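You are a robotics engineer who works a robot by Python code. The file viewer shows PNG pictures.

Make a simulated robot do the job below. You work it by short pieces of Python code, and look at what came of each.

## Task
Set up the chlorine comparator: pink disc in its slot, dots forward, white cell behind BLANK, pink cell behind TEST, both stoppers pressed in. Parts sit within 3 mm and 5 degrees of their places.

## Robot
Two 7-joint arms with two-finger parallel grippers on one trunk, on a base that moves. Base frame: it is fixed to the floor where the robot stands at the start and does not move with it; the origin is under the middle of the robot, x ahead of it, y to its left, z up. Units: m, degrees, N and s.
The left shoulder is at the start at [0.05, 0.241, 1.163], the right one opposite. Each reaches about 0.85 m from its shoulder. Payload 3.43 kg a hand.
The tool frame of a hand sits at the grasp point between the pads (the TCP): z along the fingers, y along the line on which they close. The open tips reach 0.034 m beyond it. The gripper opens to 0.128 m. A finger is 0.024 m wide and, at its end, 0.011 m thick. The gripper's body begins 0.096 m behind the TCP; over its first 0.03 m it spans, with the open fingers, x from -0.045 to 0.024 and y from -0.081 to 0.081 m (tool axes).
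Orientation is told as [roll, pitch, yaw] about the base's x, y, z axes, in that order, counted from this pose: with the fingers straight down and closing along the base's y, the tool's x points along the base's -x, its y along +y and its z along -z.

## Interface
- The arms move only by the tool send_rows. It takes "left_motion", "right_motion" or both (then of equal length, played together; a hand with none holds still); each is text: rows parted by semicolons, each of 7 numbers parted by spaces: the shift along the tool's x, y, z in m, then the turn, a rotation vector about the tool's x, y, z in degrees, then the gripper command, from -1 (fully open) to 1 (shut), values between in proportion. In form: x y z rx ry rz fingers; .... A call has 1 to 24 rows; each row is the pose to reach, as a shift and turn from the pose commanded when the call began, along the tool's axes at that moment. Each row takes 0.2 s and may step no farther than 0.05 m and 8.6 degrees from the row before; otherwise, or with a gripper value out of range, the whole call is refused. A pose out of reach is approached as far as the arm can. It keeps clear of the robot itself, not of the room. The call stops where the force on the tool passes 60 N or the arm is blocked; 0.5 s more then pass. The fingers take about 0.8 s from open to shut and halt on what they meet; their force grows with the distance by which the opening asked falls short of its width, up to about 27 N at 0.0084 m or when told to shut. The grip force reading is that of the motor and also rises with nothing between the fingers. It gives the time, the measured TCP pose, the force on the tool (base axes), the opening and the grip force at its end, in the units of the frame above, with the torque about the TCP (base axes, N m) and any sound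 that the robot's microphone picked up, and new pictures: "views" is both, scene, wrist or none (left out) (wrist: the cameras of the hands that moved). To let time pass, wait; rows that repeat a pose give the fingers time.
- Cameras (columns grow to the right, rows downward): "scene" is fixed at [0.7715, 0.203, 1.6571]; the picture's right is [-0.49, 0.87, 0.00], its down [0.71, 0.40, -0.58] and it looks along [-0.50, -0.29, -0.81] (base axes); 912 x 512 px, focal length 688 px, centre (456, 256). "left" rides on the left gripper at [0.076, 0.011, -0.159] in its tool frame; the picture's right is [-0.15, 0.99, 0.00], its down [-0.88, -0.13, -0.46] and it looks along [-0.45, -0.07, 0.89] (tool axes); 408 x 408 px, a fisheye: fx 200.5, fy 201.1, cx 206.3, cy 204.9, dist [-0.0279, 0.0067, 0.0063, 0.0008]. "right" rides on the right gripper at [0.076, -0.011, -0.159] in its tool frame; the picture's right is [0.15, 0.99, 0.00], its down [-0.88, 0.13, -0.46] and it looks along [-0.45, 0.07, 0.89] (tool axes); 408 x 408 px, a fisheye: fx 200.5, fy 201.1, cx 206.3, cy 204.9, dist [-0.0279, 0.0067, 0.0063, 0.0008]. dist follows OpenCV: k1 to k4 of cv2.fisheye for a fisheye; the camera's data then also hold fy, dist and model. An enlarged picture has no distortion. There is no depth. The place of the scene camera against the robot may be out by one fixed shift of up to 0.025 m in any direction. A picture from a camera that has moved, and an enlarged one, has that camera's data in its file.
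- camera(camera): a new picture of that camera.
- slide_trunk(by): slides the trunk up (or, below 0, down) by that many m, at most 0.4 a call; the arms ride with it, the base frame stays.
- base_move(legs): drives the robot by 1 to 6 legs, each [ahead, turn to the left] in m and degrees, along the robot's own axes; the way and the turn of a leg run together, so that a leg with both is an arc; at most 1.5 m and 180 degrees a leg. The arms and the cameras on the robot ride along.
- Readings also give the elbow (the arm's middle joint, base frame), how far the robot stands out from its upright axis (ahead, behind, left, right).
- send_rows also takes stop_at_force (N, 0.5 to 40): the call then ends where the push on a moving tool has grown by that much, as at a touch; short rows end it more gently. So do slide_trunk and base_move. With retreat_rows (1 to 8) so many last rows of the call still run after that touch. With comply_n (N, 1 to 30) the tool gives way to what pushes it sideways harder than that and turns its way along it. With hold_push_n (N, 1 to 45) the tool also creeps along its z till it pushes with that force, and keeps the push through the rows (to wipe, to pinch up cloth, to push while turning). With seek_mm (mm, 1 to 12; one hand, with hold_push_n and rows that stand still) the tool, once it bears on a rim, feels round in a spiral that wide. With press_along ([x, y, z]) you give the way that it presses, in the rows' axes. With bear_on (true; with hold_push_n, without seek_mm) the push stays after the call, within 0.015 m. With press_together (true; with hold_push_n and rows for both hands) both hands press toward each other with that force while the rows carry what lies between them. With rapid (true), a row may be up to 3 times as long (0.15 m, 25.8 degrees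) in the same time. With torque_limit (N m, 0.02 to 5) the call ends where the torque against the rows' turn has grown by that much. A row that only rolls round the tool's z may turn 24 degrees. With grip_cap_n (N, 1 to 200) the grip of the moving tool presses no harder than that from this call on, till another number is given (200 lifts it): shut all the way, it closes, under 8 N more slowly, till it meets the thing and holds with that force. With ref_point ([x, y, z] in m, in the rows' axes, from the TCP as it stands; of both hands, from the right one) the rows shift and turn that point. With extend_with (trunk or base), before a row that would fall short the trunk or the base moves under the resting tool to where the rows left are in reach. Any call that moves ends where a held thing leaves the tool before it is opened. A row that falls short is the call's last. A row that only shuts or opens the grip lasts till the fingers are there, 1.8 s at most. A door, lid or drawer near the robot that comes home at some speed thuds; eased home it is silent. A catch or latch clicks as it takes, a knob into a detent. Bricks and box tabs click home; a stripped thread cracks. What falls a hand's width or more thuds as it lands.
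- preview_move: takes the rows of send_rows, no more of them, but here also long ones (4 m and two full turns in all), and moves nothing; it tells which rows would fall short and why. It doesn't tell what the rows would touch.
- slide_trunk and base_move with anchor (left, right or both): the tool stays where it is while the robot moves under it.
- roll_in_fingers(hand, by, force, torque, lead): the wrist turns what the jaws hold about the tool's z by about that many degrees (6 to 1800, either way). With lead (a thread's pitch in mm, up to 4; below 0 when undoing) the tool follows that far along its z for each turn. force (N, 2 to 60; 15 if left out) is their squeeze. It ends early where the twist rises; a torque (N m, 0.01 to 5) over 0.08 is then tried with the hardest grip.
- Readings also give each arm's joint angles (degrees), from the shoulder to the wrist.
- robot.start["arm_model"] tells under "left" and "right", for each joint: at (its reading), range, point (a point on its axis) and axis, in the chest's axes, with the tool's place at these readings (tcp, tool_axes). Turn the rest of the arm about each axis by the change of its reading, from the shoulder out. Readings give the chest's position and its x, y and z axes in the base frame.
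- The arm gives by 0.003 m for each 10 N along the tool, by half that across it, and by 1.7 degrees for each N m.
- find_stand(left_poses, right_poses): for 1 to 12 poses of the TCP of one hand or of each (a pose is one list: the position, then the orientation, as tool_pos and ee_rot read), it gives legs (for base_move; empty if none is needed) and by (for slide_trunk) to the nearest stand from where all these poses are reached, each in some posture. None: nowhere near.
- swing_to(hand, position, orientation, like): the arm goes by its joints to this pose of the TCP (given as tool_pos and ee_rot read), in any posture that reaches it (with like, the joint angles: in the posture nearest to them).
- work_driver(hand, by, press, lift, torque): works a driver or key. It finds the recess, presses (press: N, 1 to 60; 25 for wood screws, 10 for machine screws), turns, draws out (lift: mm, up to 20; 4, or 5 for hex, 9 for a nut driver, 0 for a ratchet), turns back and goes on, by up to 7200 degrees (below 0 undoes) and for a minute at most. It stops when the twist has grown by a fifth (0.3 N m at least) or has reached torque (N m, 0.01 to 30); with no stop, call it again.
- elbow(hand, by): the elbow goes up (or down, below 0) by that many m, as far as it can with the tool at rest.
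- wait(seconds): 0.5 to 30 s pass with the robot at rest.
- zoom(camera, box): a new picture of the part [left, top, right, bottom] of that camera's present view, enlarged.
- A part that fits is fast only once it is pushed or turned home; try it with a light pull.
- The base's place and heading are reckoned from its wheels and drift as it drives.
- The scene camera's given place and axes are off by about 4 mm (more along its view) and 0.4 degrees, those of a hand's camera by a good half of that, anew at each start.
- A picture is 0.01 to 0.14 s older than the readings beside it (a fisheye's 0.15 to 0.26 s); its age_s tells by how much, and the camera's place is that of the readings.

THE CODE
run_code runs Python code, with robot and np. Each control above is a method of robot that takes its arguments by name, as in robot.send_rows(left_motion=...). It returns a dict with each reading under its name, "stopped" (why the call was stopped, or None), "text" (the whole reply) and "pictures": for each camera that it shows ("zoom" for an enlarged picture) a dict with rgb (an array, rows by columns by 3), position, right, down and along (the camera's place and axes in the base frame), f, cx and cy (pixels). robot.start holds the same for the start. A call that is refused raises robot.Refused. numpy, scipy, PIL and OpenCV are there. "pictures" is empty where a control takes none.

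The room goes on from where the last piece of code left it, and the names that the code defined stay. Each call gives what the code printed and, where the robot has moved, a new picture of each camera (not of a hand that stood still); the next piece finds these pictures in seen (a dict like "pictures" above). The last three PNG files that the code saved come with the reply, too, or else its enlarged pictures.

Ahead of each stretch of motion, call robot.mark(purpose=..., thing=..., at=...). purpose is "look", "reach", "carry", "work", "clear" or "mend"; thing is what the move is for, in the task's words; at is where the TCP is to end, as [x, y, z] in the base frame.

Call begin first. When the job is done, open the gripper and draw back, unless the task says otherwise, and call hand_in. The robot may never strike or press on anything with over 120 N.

Request:
begin()

```text
The code runs in /workdir/runs/start0.
time_s: 0.0
left_tool_pos: [0.363, 0.0879, 1.2191]
left_ee_rot: [0.0, 0.0, 0.2]
left_contact_force: [-0.5, 0.1, 0.5]
left_ft_torque: [0.02, -0.01, 0.01]
left_grip_width: 0.1279
left_grasp_force: 0.1
left_joint angles: [123.8, 24.4, -77.5, 91.6, -55.8, 112.8, -102.0]
left_elbow: [0.2895, 0.3518, 1.3275]
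right_tool_pos: [0.3254, -0.1817, 1.0006]
right_ee_rot: [0.0, 0.0, 0.0]
right_contact_force: [0.3, -0.7, -0.4]
right_ft_torque: [-0.04, 0.0, -0.02]
right_grip_width: 0.128
right_grasp_force: 0.1
right_joint angles: [-31.9, 142.7, 41.5, 130.8, -57.0, 61.1, -114.8]
right_elbow: [0.1976, -0.4148, 1.3707]
trunk travel left (down, up): [-0.334, 0.067]
robot x, y, heading: [-0.0016, 0.0033, 0.4]
stands out: [0.407, 0.28, 0.416, 0.49]
chest position: [-0.0007, 0.0003, 1.1632]
chest axes: [[1.0, 0.0, 0.0], [0.0, 1.0, 0.0], [0.0, 0.0, 1.0]]
at 0 s; pictures: scene, right, left
```

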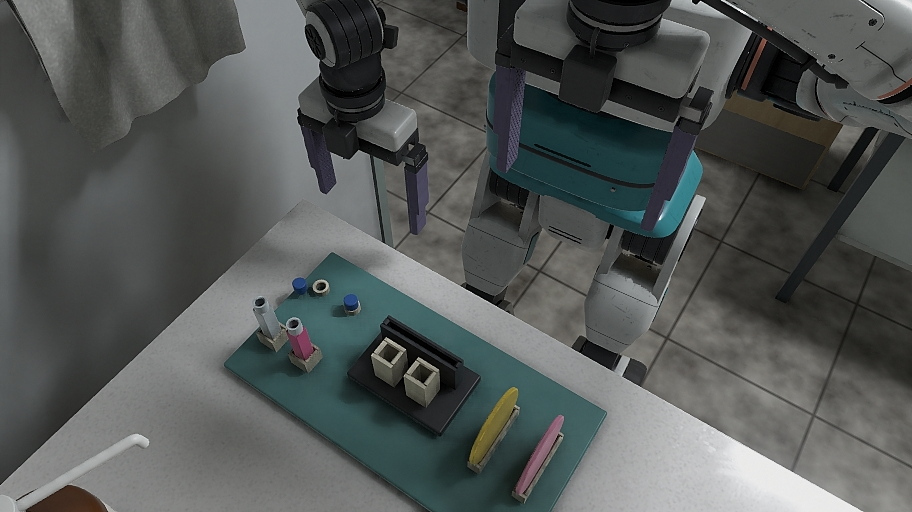

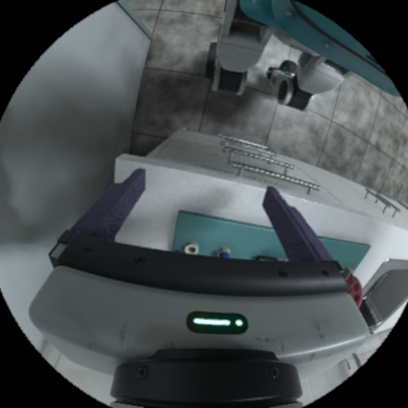

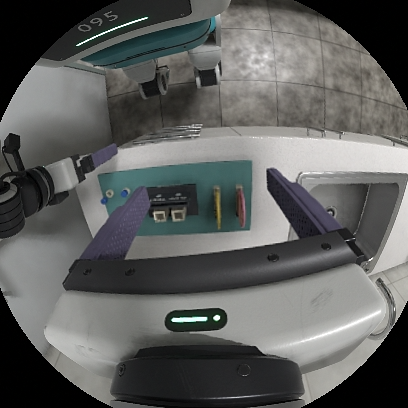

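```python
from PIL import Image
import cv2
print(robot.start.keys())
def save(p,name):
    Image.fromarray(p['rgb']).save(name)
z=robot.zoom(camera='scene',box=[330,300,500,450]); Z1=z['pictures']['zoom']; save(Z1,'z1.png')
print({k:v for k,v in Z1.items() if k!='rgb'},Z1['rgb'].shape)
z=robot.zoom(camera='scene',box=[240,265,380,385]); Z2=z['pictures']['zoom']; save(Z2,'z2.png')
z=robot.zoom(camera='scene',box=[450,375,590,510]); Z3=z['pictures']['zoom']; save(Z3,'z3.png')
print(robot.start['arm_model'])
```

```text
dict_keys(['stopped', 'text', 'time_s', 'left_tool_pos', 'left_ee_rot', 'left_contact_force', 'left_ft_torque', 'left_grip_width', 'left_grasp_force', 'left_joint angles', 'left_elbow', 'right_tool_pos', 'right_ee_rot', 'right_contact_force', 'right_ft_torque', 'right_grip_width', 'right_grasp_force', 'right_joint angles', 'right_elbow', 'trunk travel left (down, up)', 'robot x, y, heading', 'stands out', 'chest position', 'chest axes', 'pictures', 'arm_model'])
{'position': array([0.7715, 0.203 , 1.6571]), 'right': array([-0.494 ,  0.8695,  0.    ]), 'down': array([ 0.7081,  0.4023, -0.5802]), 'along': array([-0.5045, -0.2866, -0.8145]), 'f': 2349.4, 'cx': 595.9, 'cy': -150.2, 'age_s': 0.038} (512, 912, 3)
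{'left': {'at': [123.77, 24.36, -77.49, 91.6, -55.82, 112.84, -102.02], 'range': [[-66.0, 170.0], [-23.0, 147.0], [-147.0, 147.0], [2.0, 144.0], [-164.0, 164.0], [-115.0, 115.0], [-172.0, 172.0]], 'point': [[0.05, 0.1767, 0.0], [0.05, 0.2411, 0.0], [0.1204, 0.2795, 0.0471], [0.289, 0.3512, 0.165], [0.3229, 0.2725, 0.2128], [0.3623, 0.0888, 0.2923], [0.3623, 0.0888, 0.2373]], 'axis': [[0.0, -1.0, 0.0], [-0.5558, 0.0, 0.8313], [-0.7573, -0.4125, -0.5063], [0.6169, -0.1973, -0.7619], [-0.1932, 0.9005, -0.3896], [0.9778, 0.2097, 0.0], [-0.0003, 0.0014, 1.0]], 'slides': [False, False, False, False, False, False, False], 'tcp': [0.3623, 0.0885, 0.0563], 'tool_axes': [[-1.0, -0.0015, -0.0003], [-0.0015, 1.0, -0.0014], [0.0003, -0.0014, -1.0]]}, 'right': {'at': [-31.85, 142.71, 41.5, 130.77, -57.03, 61.13, -114.85], 'range': [[-66.0, 170.0], [-23.0, 147.0], [-147.0, 147.0], [2.0, 144.0], [-164.0, 164.0], [-115.0, 115.0], [-172.0, 172.0]], 'point': [[0.05, -0.1768, 0.0], [0.05, -0.2412, 0.0], [0.089, -0.2975, 0.0628], [0.1971, -0.4184, 0.2084], [0.2499, -0.3444, 0.1716], [0.325, -0.1822, 0.0732], [0.3249, -0.1822, 0.0182]], 'axis': [[0.0, -1.0, 0.0], [-0.8494, 0.0, 0.5277], [0.4199, -0.6058, 0.6758], [-0.3234, 0.5958, 0.7351], [0.368, 0.7949, -0.4824], [-0.9074, 0.4203, 0.0004], [-0.0001, 0.0007, -1.0]], 'slides': [False, False, False, False, False, False, False], 'tcp': [0.3249, -0.1821, -0.1628], 'tool_axes': [[-1.0, 0.0002, 0.0001], [0.0002, 1.0, 0.0007], [-0.0001, 0.0007, -1.0]]}}
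at 0 s; pictures: z1.png, z2.png, z3.png
```

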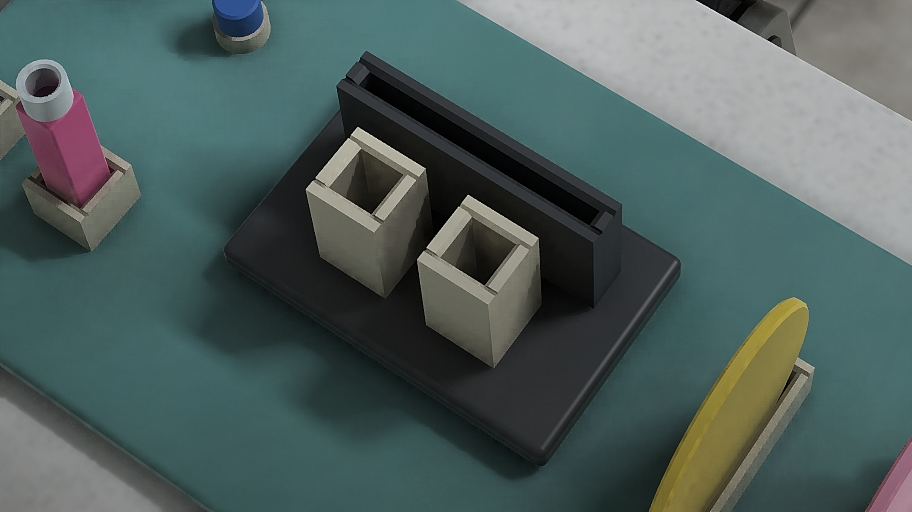

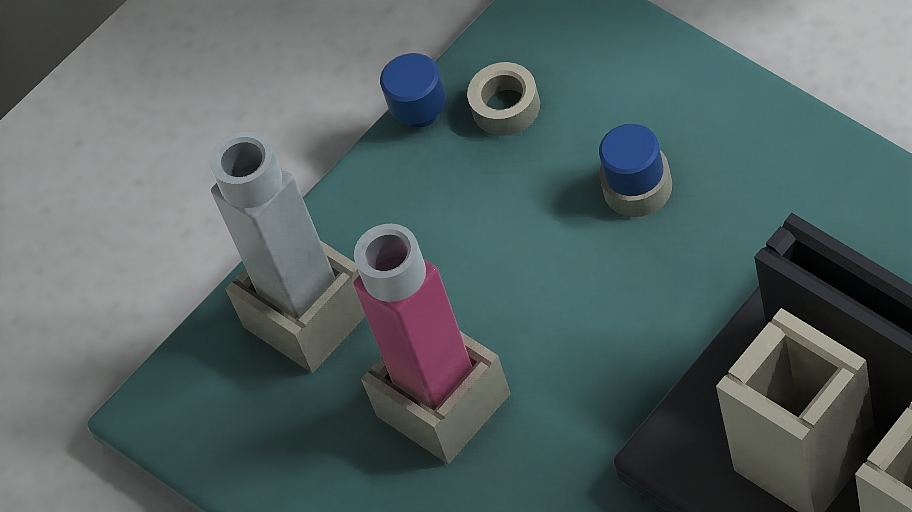

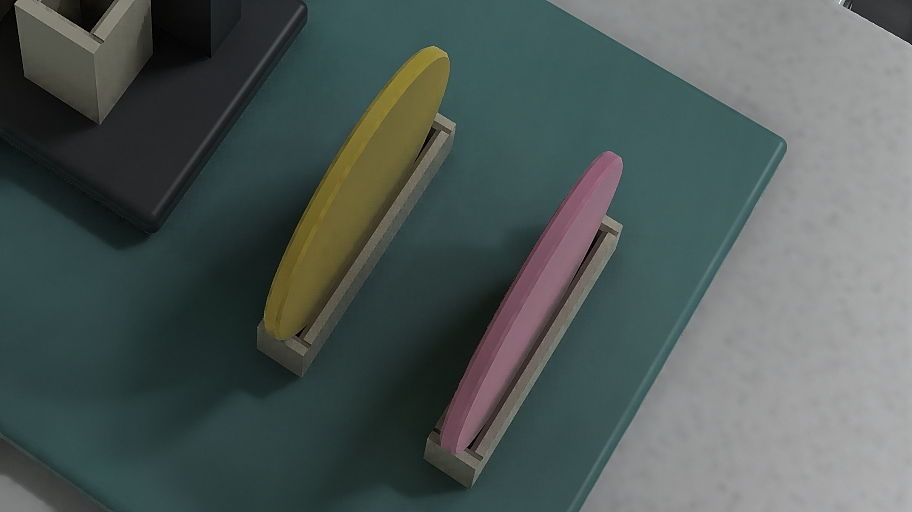

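```python
z=robot.zoom(camera='left',box=[140,175,210,235]); L1=z['pictures']['zoom']; save(L1,'l1.png')
print({k:v for k,v in L1.items() if k!='rgb'},L1['rgb'].shape)
z=robot.zoom(camera='left',box=[200,175,260,235]); L2=z['pictures']['zoom']; save(L2,'l2.png')
z=robot.zoom(camera='right',box=[170,200,370,300]); R1=z['pictures']['zoom']; save(R1,'r1.png')
for c in ['scene','left','right']:
    print({k:v for k,v in robot.start['pictures'][c].items() if k!='rgb'})
```

```text
{'position': array([0.2866, 0.099 , 1.3788]), 'right': array([ 0.1433,  0.9896, -0.002 ]), 'down': array([ 0.8807, -0.1267,  0.4565]), 'along': array([ 0.4515, -0.0672, -0.8897]), 'f': 1116.3, 'cx': 387.3, 'cy': 203.4, 'age_s': 0.23} (408, 408, 3)
{'position': array([0.7715, 0.203 , 1.6571]), 'right': array([-0.494 ,  0.8695,  0.    ]), 'down': array([ 0.7081,  0.4023, -0.5802]), 'along': array([-0.5045, -0.2866, -0.8145]), 'f': 688.3, 'cx': 456.0, 'cy': 256.0, 'age_s': 0.038}
{'position': array([0.2866, 0.099 , 1.3788]), 'right': array([ 0.1433,  0.9896, -0.002 ]), 'down': array([ 0.8807, -0.1267,  0.4565]), 'along': array([ 0.4515, -0.0672, -0.8897]), 'f': 200.5, 'cx': 206.3, 'cy': 204.9, 'fy': 201.1, 'dist': array([-0.0279,  0.0067,  0.0063,  0.0008]), 'model': 'fisheye', 'age_s': 0.23}
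{'position': array([ 0.2488, -0.1927,  1.1596]), 'right': array([-0.1471,  0.9891,  0.0017]), 'down': array([0.8799, 0.1302, 0.4569]), 'along': array([ 0.4517,  0.0688, -0.8895]), 'f': 200.5, 'cx': 206.3, 'cy': 204.9, 'fy': 201.1, 'dist': array([-0.0279,  0.0067,  0.0063,  0.0008]), 'model': 'fisheye', 'age_s': 0.217}
at 0 s; pictures: l1.png, l2.png, r1.png
```

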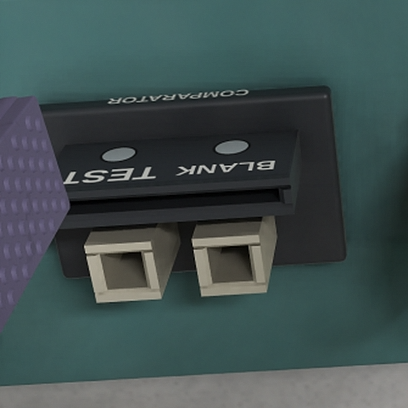

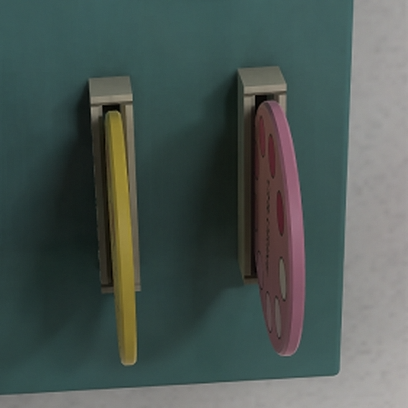

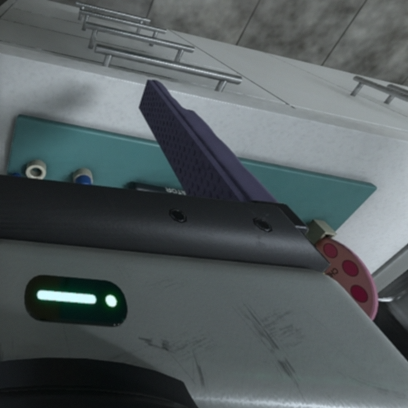

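```python
from scipy.spatial.transform import Rotation as Rot
from scipy.optimize import least_squares
def Z(cam,box,name=None,up=1):
    p=robot.zoom(camera=cam,box=box)['pictures']['zoom']
    if name:
        im=Image.fromarray(p['rgb'])
        if up!=1: im=im.resize((im.width*up,im.height*up),Image.BICUBIC)
        im.save(name)
    return p
def ray(p,u,v):
    if p.get('model')=='fisheye':
        K=np.array([[p['f'],0,p['cx']],[0,p['fy'],p['cy']],[0,0,1.]])
        a=cv2.fisheye.undistortPoints(np.array([[[u,v]]],float),K,np.array(p['dist']))[0,0]
    else:
        a=((u-p['cx'])/p['f'],(v-p['cy'])/p['f'])
    d=a[0]*p['right']+a[1]*p['down']+p['along']
    return np.array(p['position'],float),d/np.linalg.norm(d)
def proj(p,X):
    X=np.atleast_2d(X)-p['position']
    c=np.stack([X@p['right'],X@p['down'],X@p['along']],1)
    if p.get('model')=='fisheye':
        K=np.array([[p['f'],0,p['cx']],[0,p['fy'],p['cy']],[0,0,1.]])
        return cv2.fisheye.projectPoints(c[None],np.zeros(3),np.zeros(3),K,np.array(p['dist']))[0][0]
    return np.stack([p['cx']+p['f']*c[:,0]/c[:,2],p['cy']+p['f']*c[:,1]/c[:,2]],1)
def onz(p,u,v,z):
    o,d=ray(p,u,v); return o+d*(z-o[2])/d[2]
def tri(obs):
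    A=np.zeros((3,3));b=np.zeros(3);R=[ray(*o) for o in obs]
    for o,d in R:
        M=np.eye(3)-np.outer(d,d);A+=M;b+=M@o
    X=np.linalg.solve(A,b)
    return X,[round(1000*np.linalg.norm(np.cross(X-o,d)),1) for o,d in R]
np.set_printoptions(precision=4,suppress=True)
L3=Z('left',[90,165,150,225],'l3.png',2)
Image.fromarray(L1['rgb']).resize((816,816),Image.BICUBIC).save('l1.png')
Image.fromarray(L2['rgb']).resize((816,816),Image.BICUBIC).save('l2.png')
```

```text
at 0 s; pictures: l3.png, l1.png, l2.png
```

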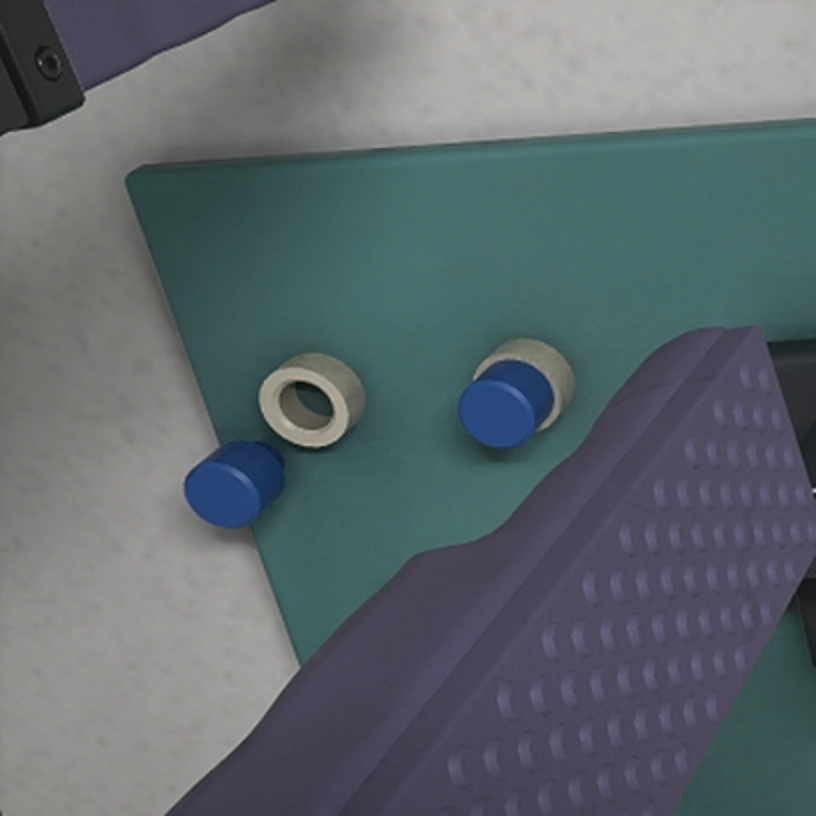

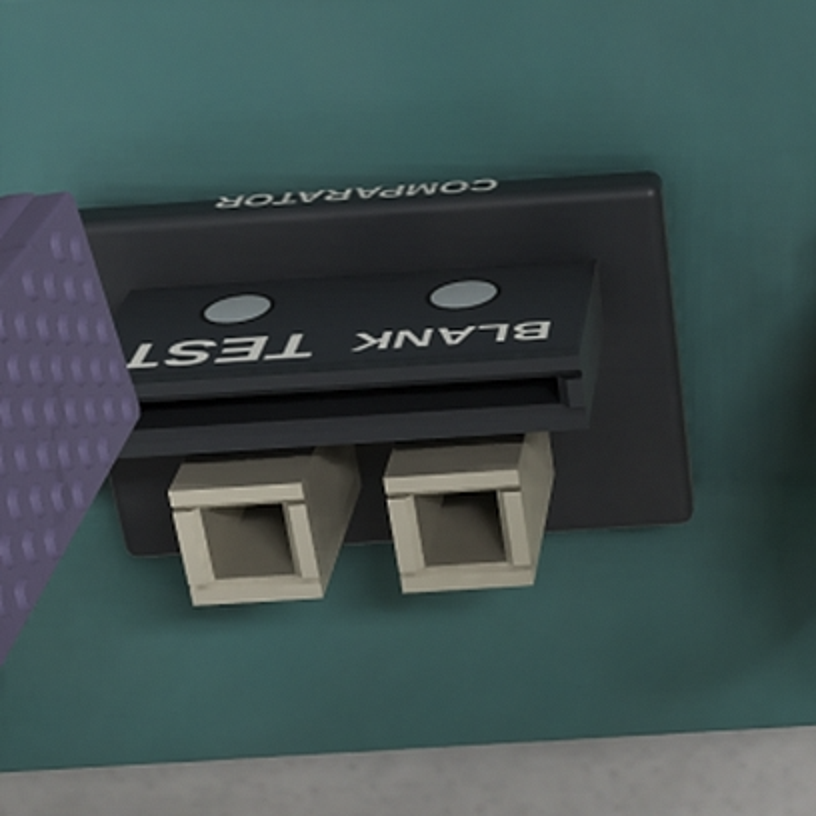

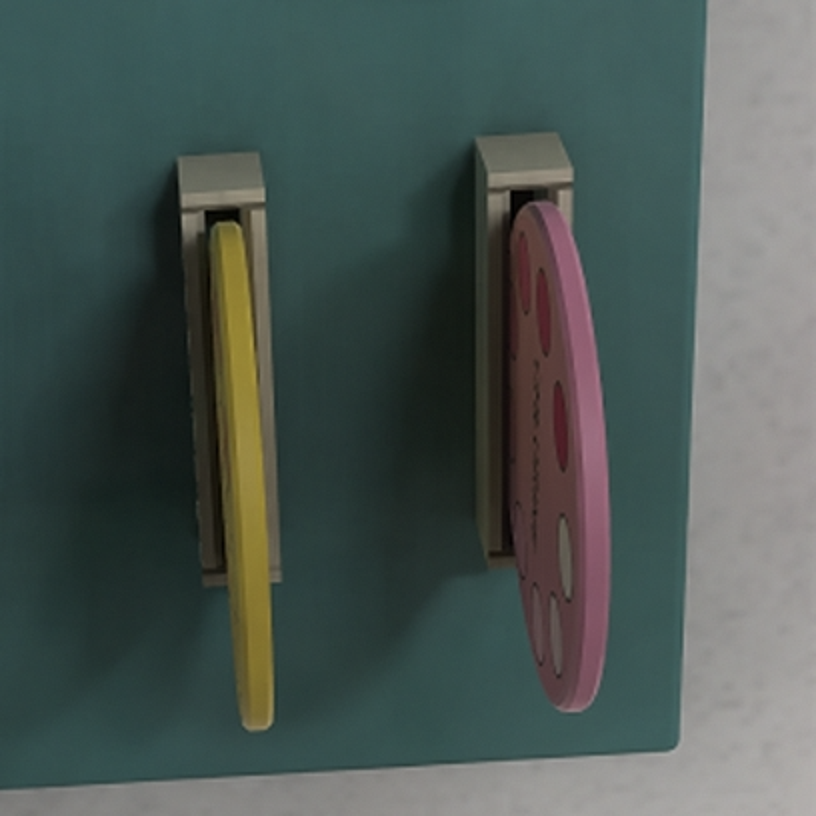

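```python
Z4=Z('scene',[290,130,450,245],'z4.png')
Z5=Z('scene',[480,120,700,245],'z5.png')
R2=Z('right',[170,200,240,270],'r2.png',2)
```

```text
at 0 s; pictures: z4.png, z5.png, r2.png
```

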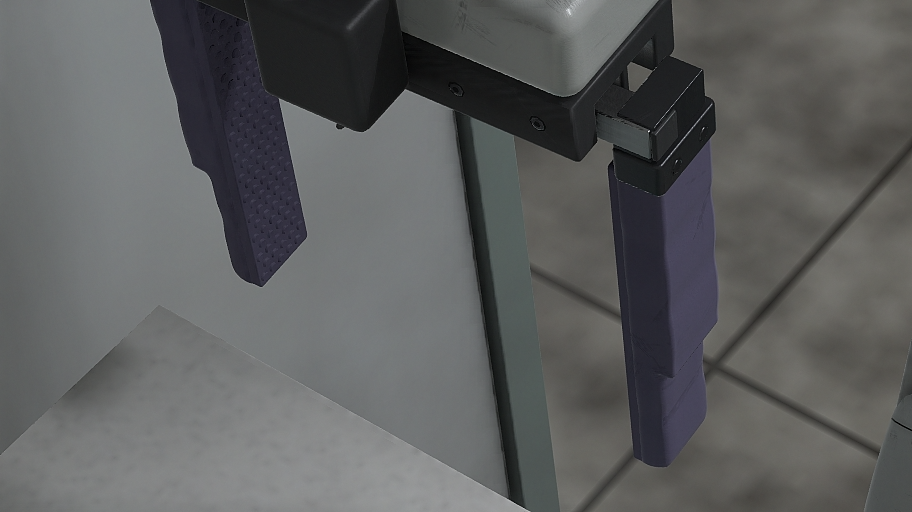

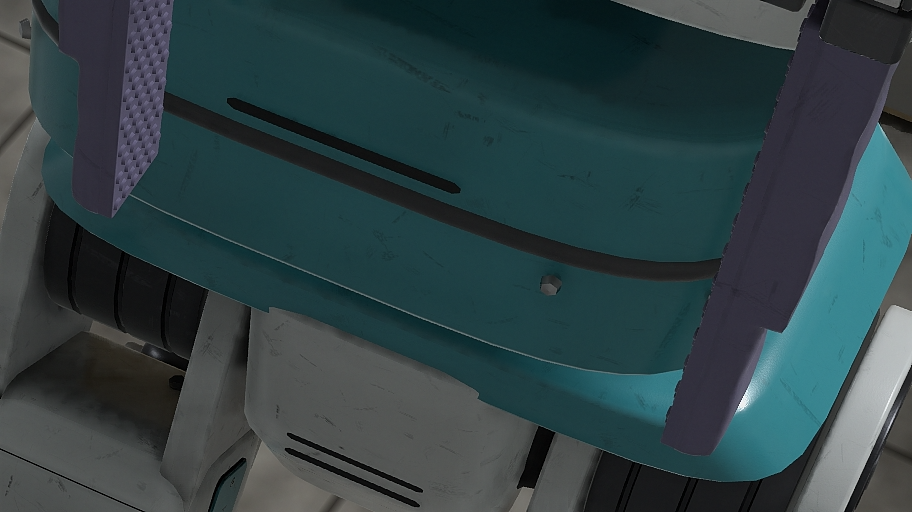

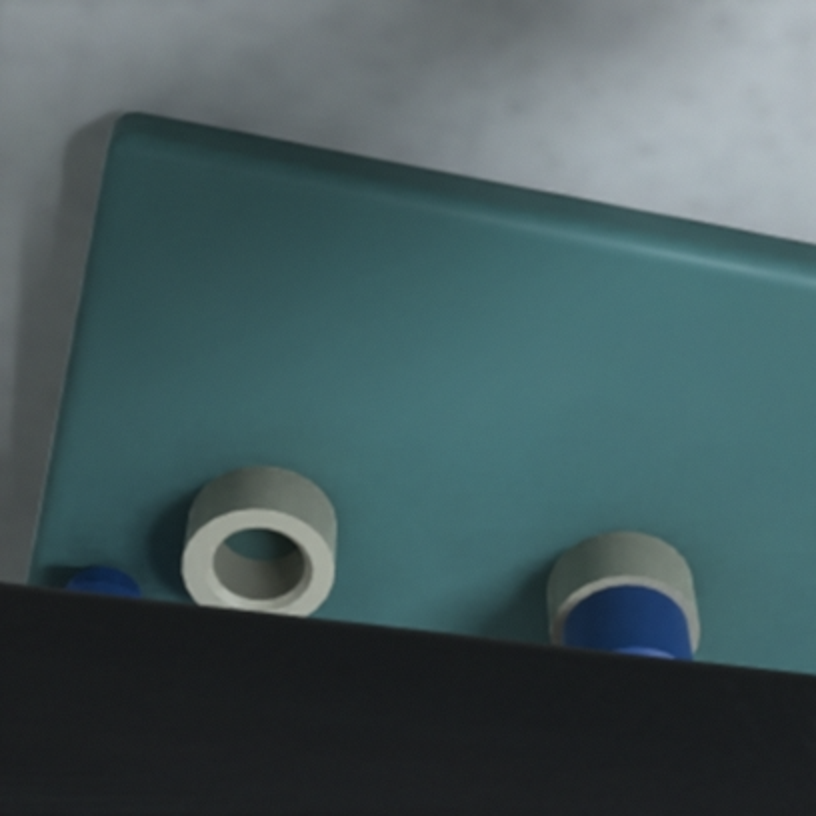

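```python
h=lambda u,v:(u/2,v/2)
P={'ring':[('s',Z2,503,92),('l',L3,*h(304,407)),('r',R2,*h(259,564))],
'stA':[('s',Z2,409,75),('l',L3,*h(220,493))],
'stB':[('s',Z2,629,148),('l',L3,*h(497,414))],
'T1':[('s',Z1,357,128),('l',L1,*h(169,491))],'T2':[('s',Z1,427,168),('l',L1,*h(303,483))],
'T3':[('s',Z1,376,233),('l',L1,*h(322,598))],'T4':[('s',Z1,306,190),('l',L1,*h(193,605))],
'B1':[('s',Z1,469,195),('l',L1,*h(384,478))],'B2':[('s',Z1,540,238),('l',L1,*h(518,471))],
'B3':[('s',Z1,491,305),('l',L1,*h(534,584))],'B4':[('s',Z1,417,261),('l',L1,*h(403,592))],
'S2':[('s',Z1,622,205),('l',L1,*h(580,355))],'S3':[('s',Z1,594,243),('l',L1,*h(587,427))],
'PH':[('s',Z3,622,225),('l',L2,*h(574,167))],'YH':[('s',Z3,456,123),('l',L2,*h(265,189))]}
rt=np.array(robot.start['right_tool_pos']);lt=np.array(robot.start['left_tool_pos'])
K=[(Z4,262,287,rt+[0.012,-0.064,-0.034]),(Z4,307,237,rt+[-0.012,-0.064,-0.034]),(Z4,634,457,rt+[0.012,0.064,-0.034]),
(Z5,112,217,lt+[0.012,-0.064,-0.034]),(Z5,158,153,lt+[-0.012,-0.064,-0.034]),(Z5,663,443,lt+[0.012,0.064,-0.034])]
for p,u,v,X in K: print(proj(p,X),u,v)
def adj(p,d):
    q=dict(p);R=Rot.from_rotvec(d[3:]).as_matrix()
    q['position']=p['position']+d[:3]
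    for k in('right','down','along'):q[k]=R@p[k]
    return q
names=list(P)
def res(x):
    D={'s':x[:6],'l':x[6:12],'r':x[12:18]};r=[]
    r+=list(x[:3]/0.015)+list(x[3:6]/np.radians(.3))
    for c in'lr': r+=list(D[c][:3]/0.002)+list(D[c][3:]/np.radians(.2))
    for i,n in enumerate(names):
        X=x[18+3*i:21+3*i]
        for c,p,u,v in P[n]: r+=list((proj(adj(p,D[c]),X)[0]-[u,v])/1.0)
    for p,u,v,X in K: r+=list((proj(adj(p,D['s']),X)[0]-[u,v])/5)
    return np.array(r)
x0=np.r_[np.zeros(18),np.concatenate([tri([o[1:] for o in P[n]])[0] for n in names])]
s=least_squares(res,x0);x=s.x
print(s.cost,x[:3],np.degrees(x[3:6]),x[6:9],np.degrees(x[9:12]),x[12:15],np.degrees(x[15:18]))
PT={n:x[18+3*i:21+3*i] for i,n in enumerate(names)}
for n in names:print(n,PT[n])
print(s.fun[18:].round(1))
DS=x[:6].copy()
```

```text
[[247.2268 267.1149]] 262 287
[[294.3971 214.496 ]] 307 237
[[612.9097 435.4634]] 634 457
[[ 85.1045 206.9794]] 112 217
[[133.3674 139.574 ]] 158 153
[[619.7302 427.8588]] 663 443
6.056220154141347 [-0.0021 -0.0081 -0.0061] [-0.2814  0.1784 -0.1987] [-0.0005 -0.0005 -0.0016] [ 0.0058  0.0857 -0.0606] [0.0007 0.0001 0.0006] [ 0.0068 -0.0502  0.0041]
ring [ 0.4426 -0.1851  0.9321]
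stA [ 0.4564 -0.2059  0.9435]
stB [ 0.4462 -0.1359  0.9444]
T1 [ 0.486  -0.0551  0.9844]
T2 [ 0.4876 -0.0276  0.9853]
T3 [ 0.5147 -0.0298  0.985 ]
T4 [ 0.5128 -0.0571  0.9847]
B1 [ 0.4891 -0.0112  0.9848]
B2 [0.4911 0.0159 0.9851]
B3 [0.5179 0.014  0.9847]
B4 [ 0.5163 -0.0136  0.9842]
S2 [0.4681 0.0326 0.9841]
S3 [0.4839 0.0312 0.984 ]
PH [0.4728 0.1584 0.9395]
YH [0.4686 0.1038 0.9404]
[-0.6 -0.5  1.  -0.4  0.   0.1  0.3  0.4 -0.6  0.2  0.1  0.1 -0.2  0.1
  0.4  0.3 -0.5  0.2  0.3  0.2 -0.4  0.1 -0.5 -0.3  0.7 -0.2  0.1  0.1
 -0.1  0.   0.   0.  -0.   0.  -0.2 -0.1  0.2 -0.1 -0.4 -0.2  0.5 -0.2
  0.1  0.1 -0.2  0.1  0.2  0.1 -0.3  0.1 -0.1 -0.1  0.2 -0.1  0.4  0.1
 -0.5  0.2 -0.1 -0.   0.1 -0.  -0.  -0.   0.4 -0.7 -0.4 -0.4  0.3  0.9
  0.7  0.  -0.9  0. ]
at 0 s; pictures: none, as the robot has not moved
```

```python
def ZS(cu,cv,name,w=152,up=1):
    hh=w*512/912
    return adj(Z('scene',[cu-w/2,cv-hh/2,cu+w/2,cv+hh/2],name,up),DS)
A1=ZS(288,333,'a1.png',up=2)
A2=ZS(420,360,'a2.png',w=160,up=2)
A3=ZS(538,458,'a3.png',w=165,up=2)
```

```text
at 0 s; pictures: a1.png, a2.png, a3.png
```

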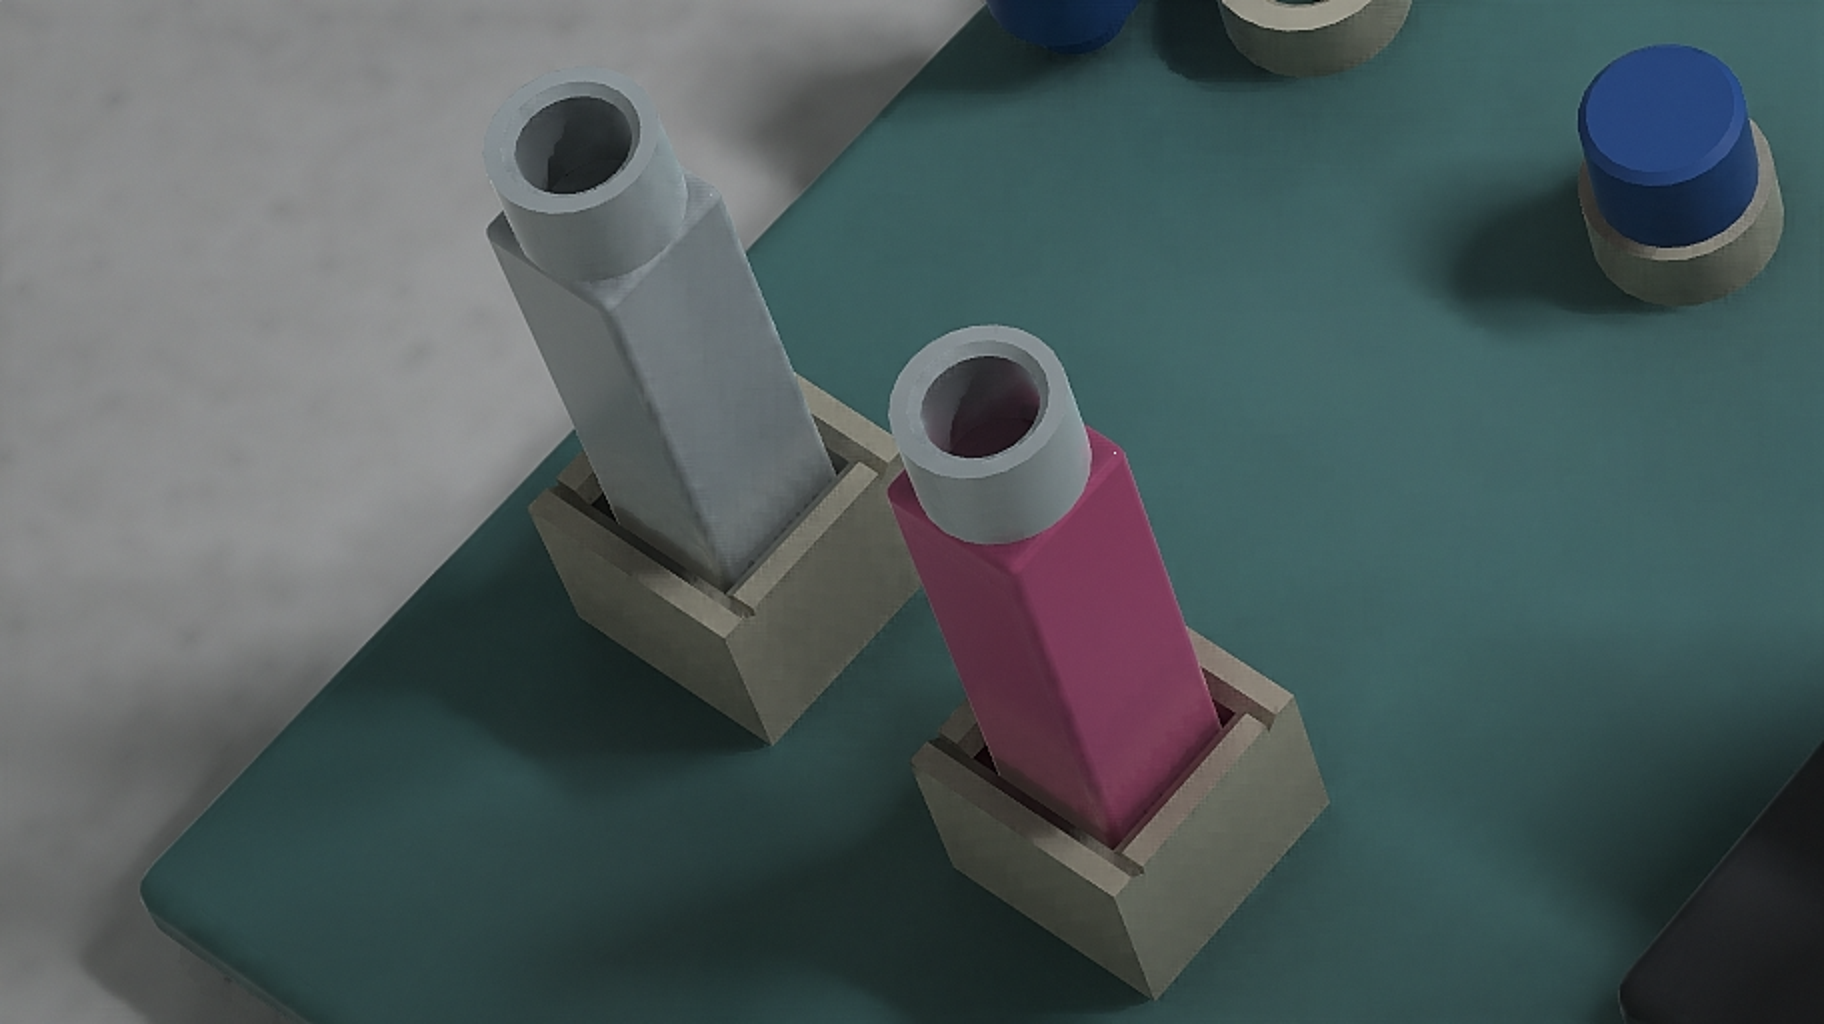

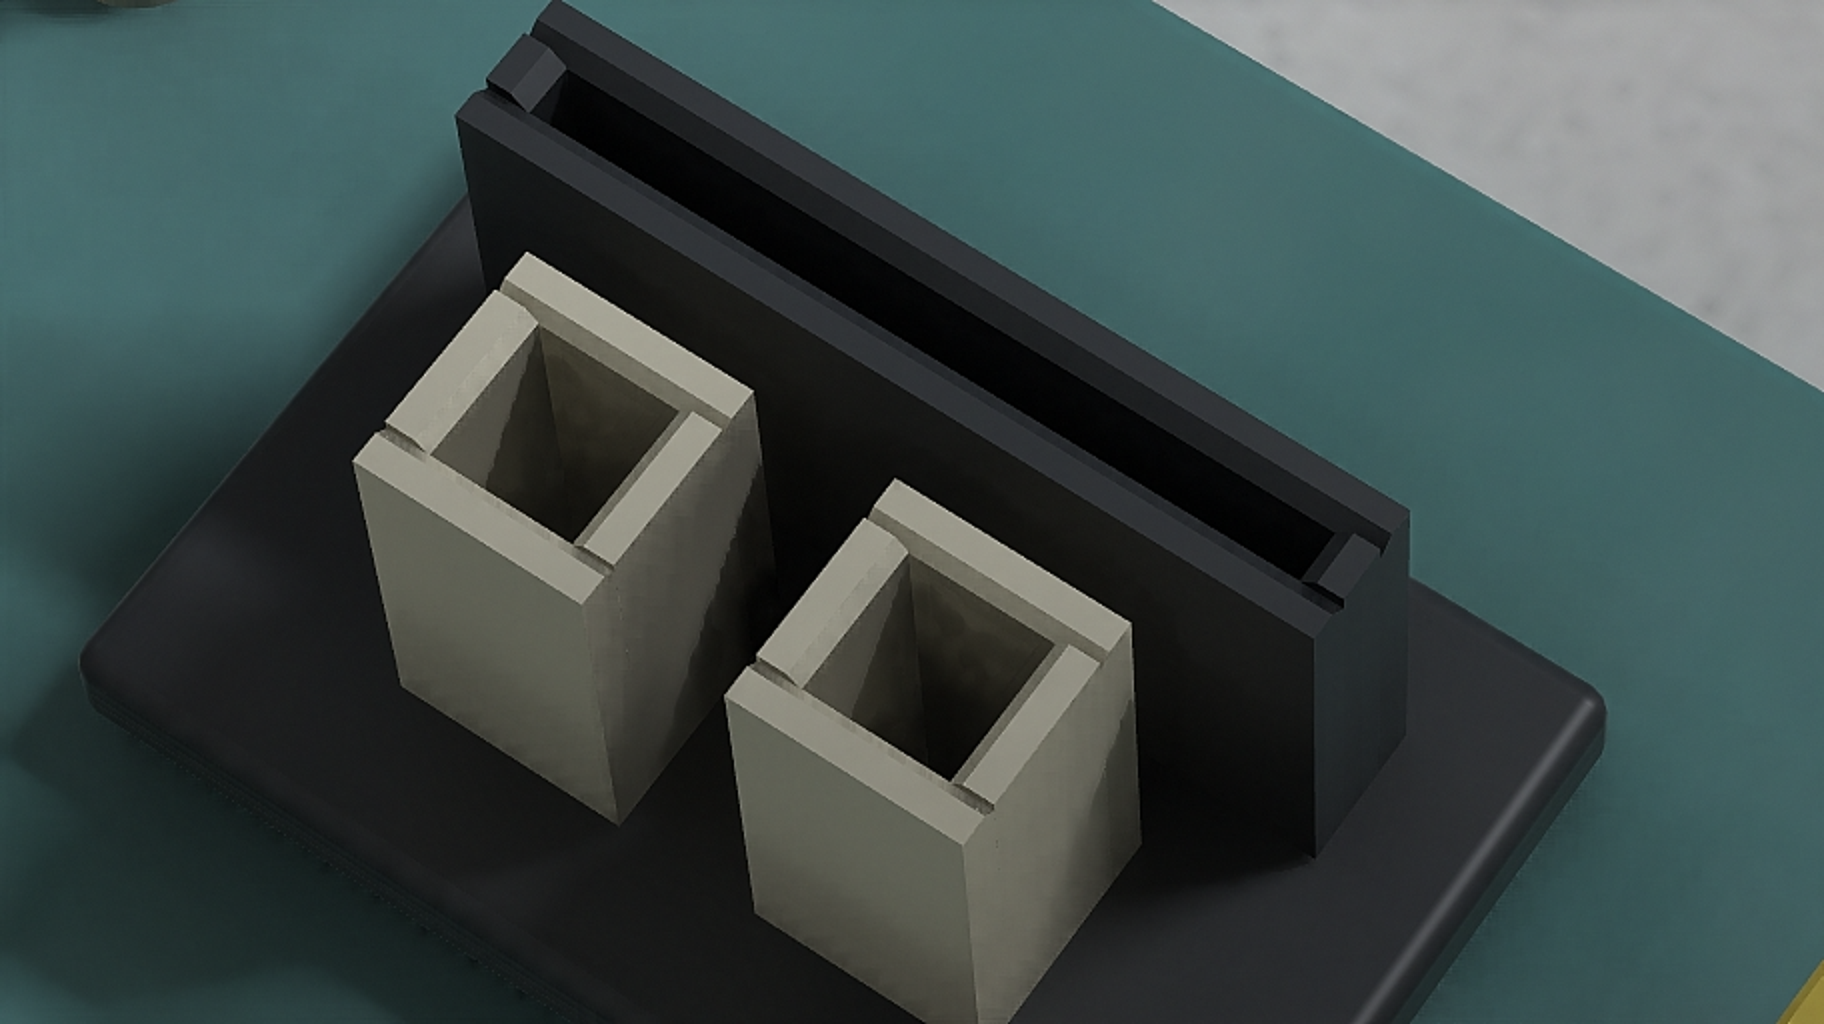

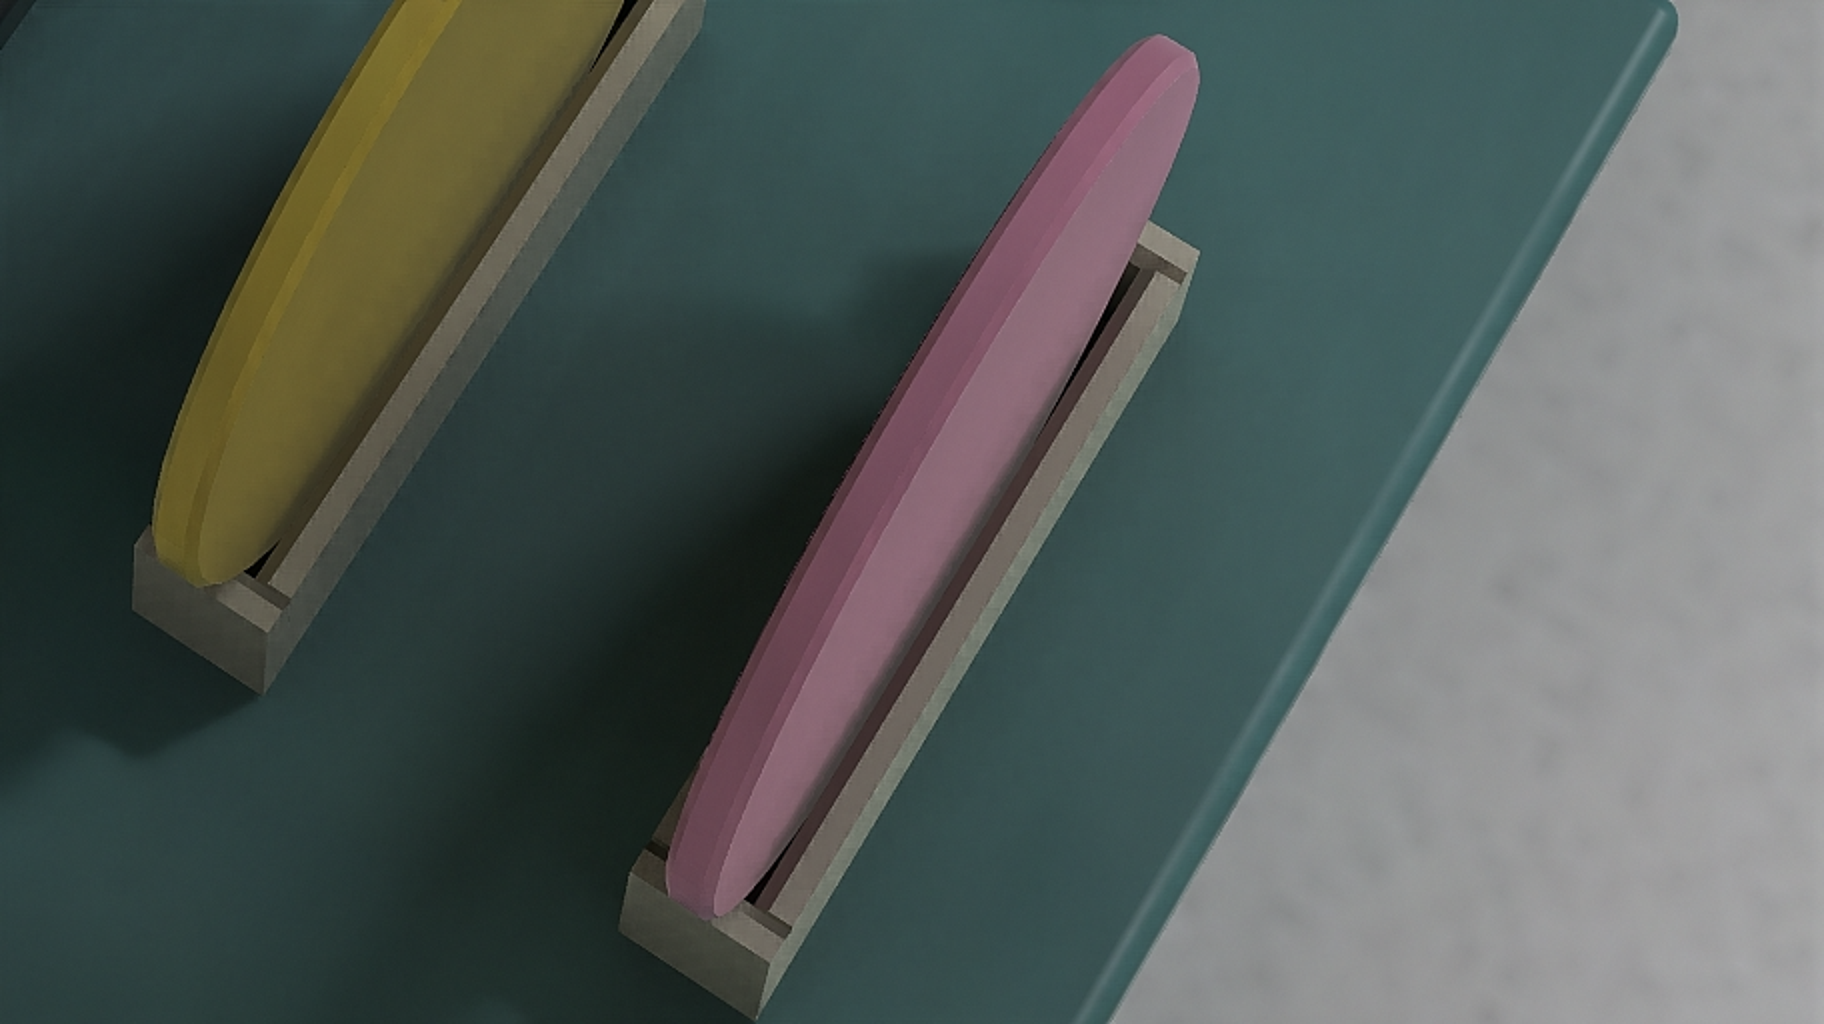

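```python
def o2(p,u,v,z): return onz(p,u/2,v/2,z)
def vert(p,u,v,xy):
    o,d=ray(p,u/2,v/2); t=(np.array(xy[:2])-o[:2])@d[:2]/(d[:2]@d[:2]); return o+t*d
ang=lambda a,b:round(np.degrees(np.arctan2(*(b-a)[[1,0]])),2)
zt=0.9847
def quad(p,pts,z,n):
    Q=np.array([o2(p,*q,z) for q in pts])
    print(n,'c',Q.mean(0),'sides',[round(1000*np.linalg.norm(Q[i]-Q[(i+1)%4]),1) for i in range(4)],'ang',ang(Q[0],Q[1])-90,ang(Q[1],Q[2]),ang(Q[3],Q[2])-90,ang(Q[0],Q[3]))
    return Q
QT=quad(A2,[(527,252),(754,391),(583,604),(353,461)],zt,'T')
QB=quad(A2,[(896,479),(1131,623),(963,845),(724,696)],zt,'B')
QS=quad(A2,[(557,-3),(1410,510),(1314,638),(456,117)],zt,'S')
print('T inner',o2(A2,539,328,zt-.002),o2(A2,432,452,zt-.002),o2(A2,682,411,zt-.002))
print('S inner',o2(A2,567,72,zt-.002),o2(A2,533,113,zt-.002),o2(A2,1336,533,zt-.002))
print('base top',vert(A2,619,825,QT[2]),vert(A2,1315,856,QS[2]))
ph=o2(A3,769,962,0.94);print('PH',ph,o2(A3,631,873,.94),o2(A3,1200,252,.94),ang(o2(A3,1200,252,.94),ph),'mat',vert(A3,756,1019,ph))
yh=o2(A3,267,632,.94);print(yh,vert(A3,262,694,yh))
zm=0.921
for n,b,t in[('pink',[(954,866),(1155,999),(1330,802)],[(912,763),(1116,896),(1294,696)]),('white',[(580,615),(771,744)],[(529,509),(725,638)])]:
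    B=[o2(A1,*q,zm) for q in b];print(n,B,[vert(A1,*q,bb) for q,bb in zip(t,B)],ang(B[0],B[1])-90)
```

```text
T c [ 0.5002 -0.0427  0.9847] sides [np.float64(27.1), np.float64(27.0), np.float64(27.1), np.float64(27.1)] ang -4.390000000000001 -4.56 -4.099999999999994 -4.6
B c [0.5036 0.0009 0.9847] sides [np.float64(27.0), np.float64(27.0), np.float64(27.2), np.float64(27.2)] ang -4.400000000000006 -4.56 -4.159999999999997 -4.82
S c [ 0.4722 -0.0184  0.9847] sides [np.float64(100.9), np.float64(16.1), np.float64(100.8), np.float64(16.3)] ang -4.530000000000001 -4.89 -4.3700000000000045 -4.38
T inner [ 0.4912 -0.0504  0.9827] [ 0.5074 -0.052   0.9827] [ 0.4921 -0.0336  0.9827]
S inner [ 0.466  -0.0634  0.9827] [ 0.4715 -0.0638  0.9827] [0.4728 0.0271 0.9827]
base top [ 0.5148 -0.0304  0.9366] [0.4842 0.0311 0.9369]
PH [0.5544 0.152  0.94  ] [0.5534 0.1373 0.94  ] [0.473  0.1587 0.94  ] -4.68 mat [0.5544 0.1522 0.9223]
[0.5501 0.0974 0.94  ] [0.5501 0.0973 0.9221]
pink [array([ 0.5416, -0.1579,  0.921 ]), array([ 0.5436, -0.1321,  0.921 ]), array([ 0.5178, -0.1298,  0.921 ])] [array([ 0.5415, -0.1578,  0.9424]), array([ 0.5434, -0.132 ,  0.9428]), array([ 0.5178, -0.1298,  0.943 ])] -4.269999999999996
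white [array([ 0.5376, -0.2077,  0.921 ]), array([ 0.5398, -0.1819,  0.921 ])] [array([ 0.5376, -0.2076,  0.9425]), array([ 0.5396, -0.1818,  0.9426])] -4.760000000000005
at 0 s; pictures: none, as the robot has not moved
```

```python
zm=0.922
th=np.radians(-4.5);ex=np.array([np.cos(th),np.sin(th),0]);ey=np.array([-np.sin(th),np.cos(th),0]);ez=np.array([0,0,1.])
CELL={}
for n,c,top,sh in[('pink',(1155,999),(977,401),[(886,492),(1015,570),(1127,452)]),('white',(771,744),(570,139),[(486,232),(610,308),(722,195)])]:
    cc=o2(A1,*c,zm)-0.013*ex-0.013*ey
    T=vert(A1,*top,cc);CELL[n]=T
    print(n,cc,T)
    s_=vert(A1,*sh[1],cc+0.0075*(ex+ey));print(' shoulder',s_)
    Q=[o2(A1,*q,s_[2]) for q in sh];print(Q,np.linalg.norm(Q[0]-Q[2])/2**.5,(Q[0]+Q[2])/2,ang(Q[0],Q[2])-135)
z=CELL['pink'][2]
print('neck od',np.linalg.norm(o2(A1,889,410,z)-o2(A1,1065,392,z)),'id',np.linalg.norm(o2(A1,921,412,z)-o2(A1,1040,400,z)))
print('stopper d',np.linalg.norm(o2(A1,1578,122,.944)-o2(A1,1747,105,.944)))
# disc: +y face outline in scene, -y face outline in left
L2a=adj(L2,x[6:12])
ptsS=[(1194,62),(1130,125),(1060,225),(985,363),(905,497),(830,635),(770,760),(722,868),(716,905),(745,900),(1199,80),(1160,200),(1090,340)]
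ptsL=[(530,205),(549,235),(568,320),(579,420),(585,540),(581,650),(567,708),(545,680),(522,600),(513,235)]
def dres(q):
    c=q[:3];r=q[3];R=Rot.from_euler('ZX',[q[4],q[5]],degrees=True).as_matrix();t=q[6]
    a=np.linspace(0,2*np.pi,3000);out=[]
    for p,pts,sg in((A3,ptsS,1),(L2a,ptsL,-1)):
        C=c+(np.stack([r*np.cos(a),sg*t/2+0*a,r*np.sin(a)],1))@R.T
        uv=proj(p,C)
        for u,v in pts: out.append(np.min(np.linalg.norm(uv-[u/2,v/2],axis=1)))
    return out
sd=least_squares(dres,[0.513,0.148,0.967,0.044,-4.5,0,0.005],x_scale=[.001]*4+[1,1,.001],diff_step=1e-4)
print(sd.x,sd.fun.round(1))
print('holder centre',(o2(A3,631,873,.94)+o2(A3,1200,252,.94))/2)
A4=ZS(318,293,'a4.png',w=120,up=2)
```

```text
pink [ 0.5299 -0.1436  0.922 ] [ 0.5298 -0.1435  1.0058]
 shoulder [ 0.5376 -0.1364  0.9931]
[array([ 0.5368, -0.1516,  0.9931]), array([ 0.5376, -0.1364,  0.9931]), array([ 0.5227, -0.135 ,  0.9931])] 0.015443084298006062 [ 0.5298 -0.1433  0.9931] -4.659999999999997
white [ 0.5261 -0.1934  0.922 ] [ 0.5259 -0.1932  1.0058]
 shoulder [ 0.5336 -0.1861  0.9927]
[array([ 0.5328, -0.2014,  0.9927]), array([ 0.5336, -0.1861,  0.9927]), array([ 0.5188, -0.1848,  0.9927])] 0.015376306926433905 [ 0.5258 -0.1931  0.9927] -5.0
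neck od 0.01570675862896237 id 0.010616236386546516
stopper d 0.017012190799586446
[ 0.5152  0.1481  0.967   0.0443 -4.3295  0.0879  0.0043] [0.6 1.6 2.3 2.  0.6 0.2 0.5 1.  0.8 0.4 1.  1.5 0.4 0.1 0.3 0.7 0.4 0.4
 0.1 0.3 0.8 2.  1.2]
holder centre [0.5132 0.148  0.94  ]
at 0 s; pictures: a4.png
```

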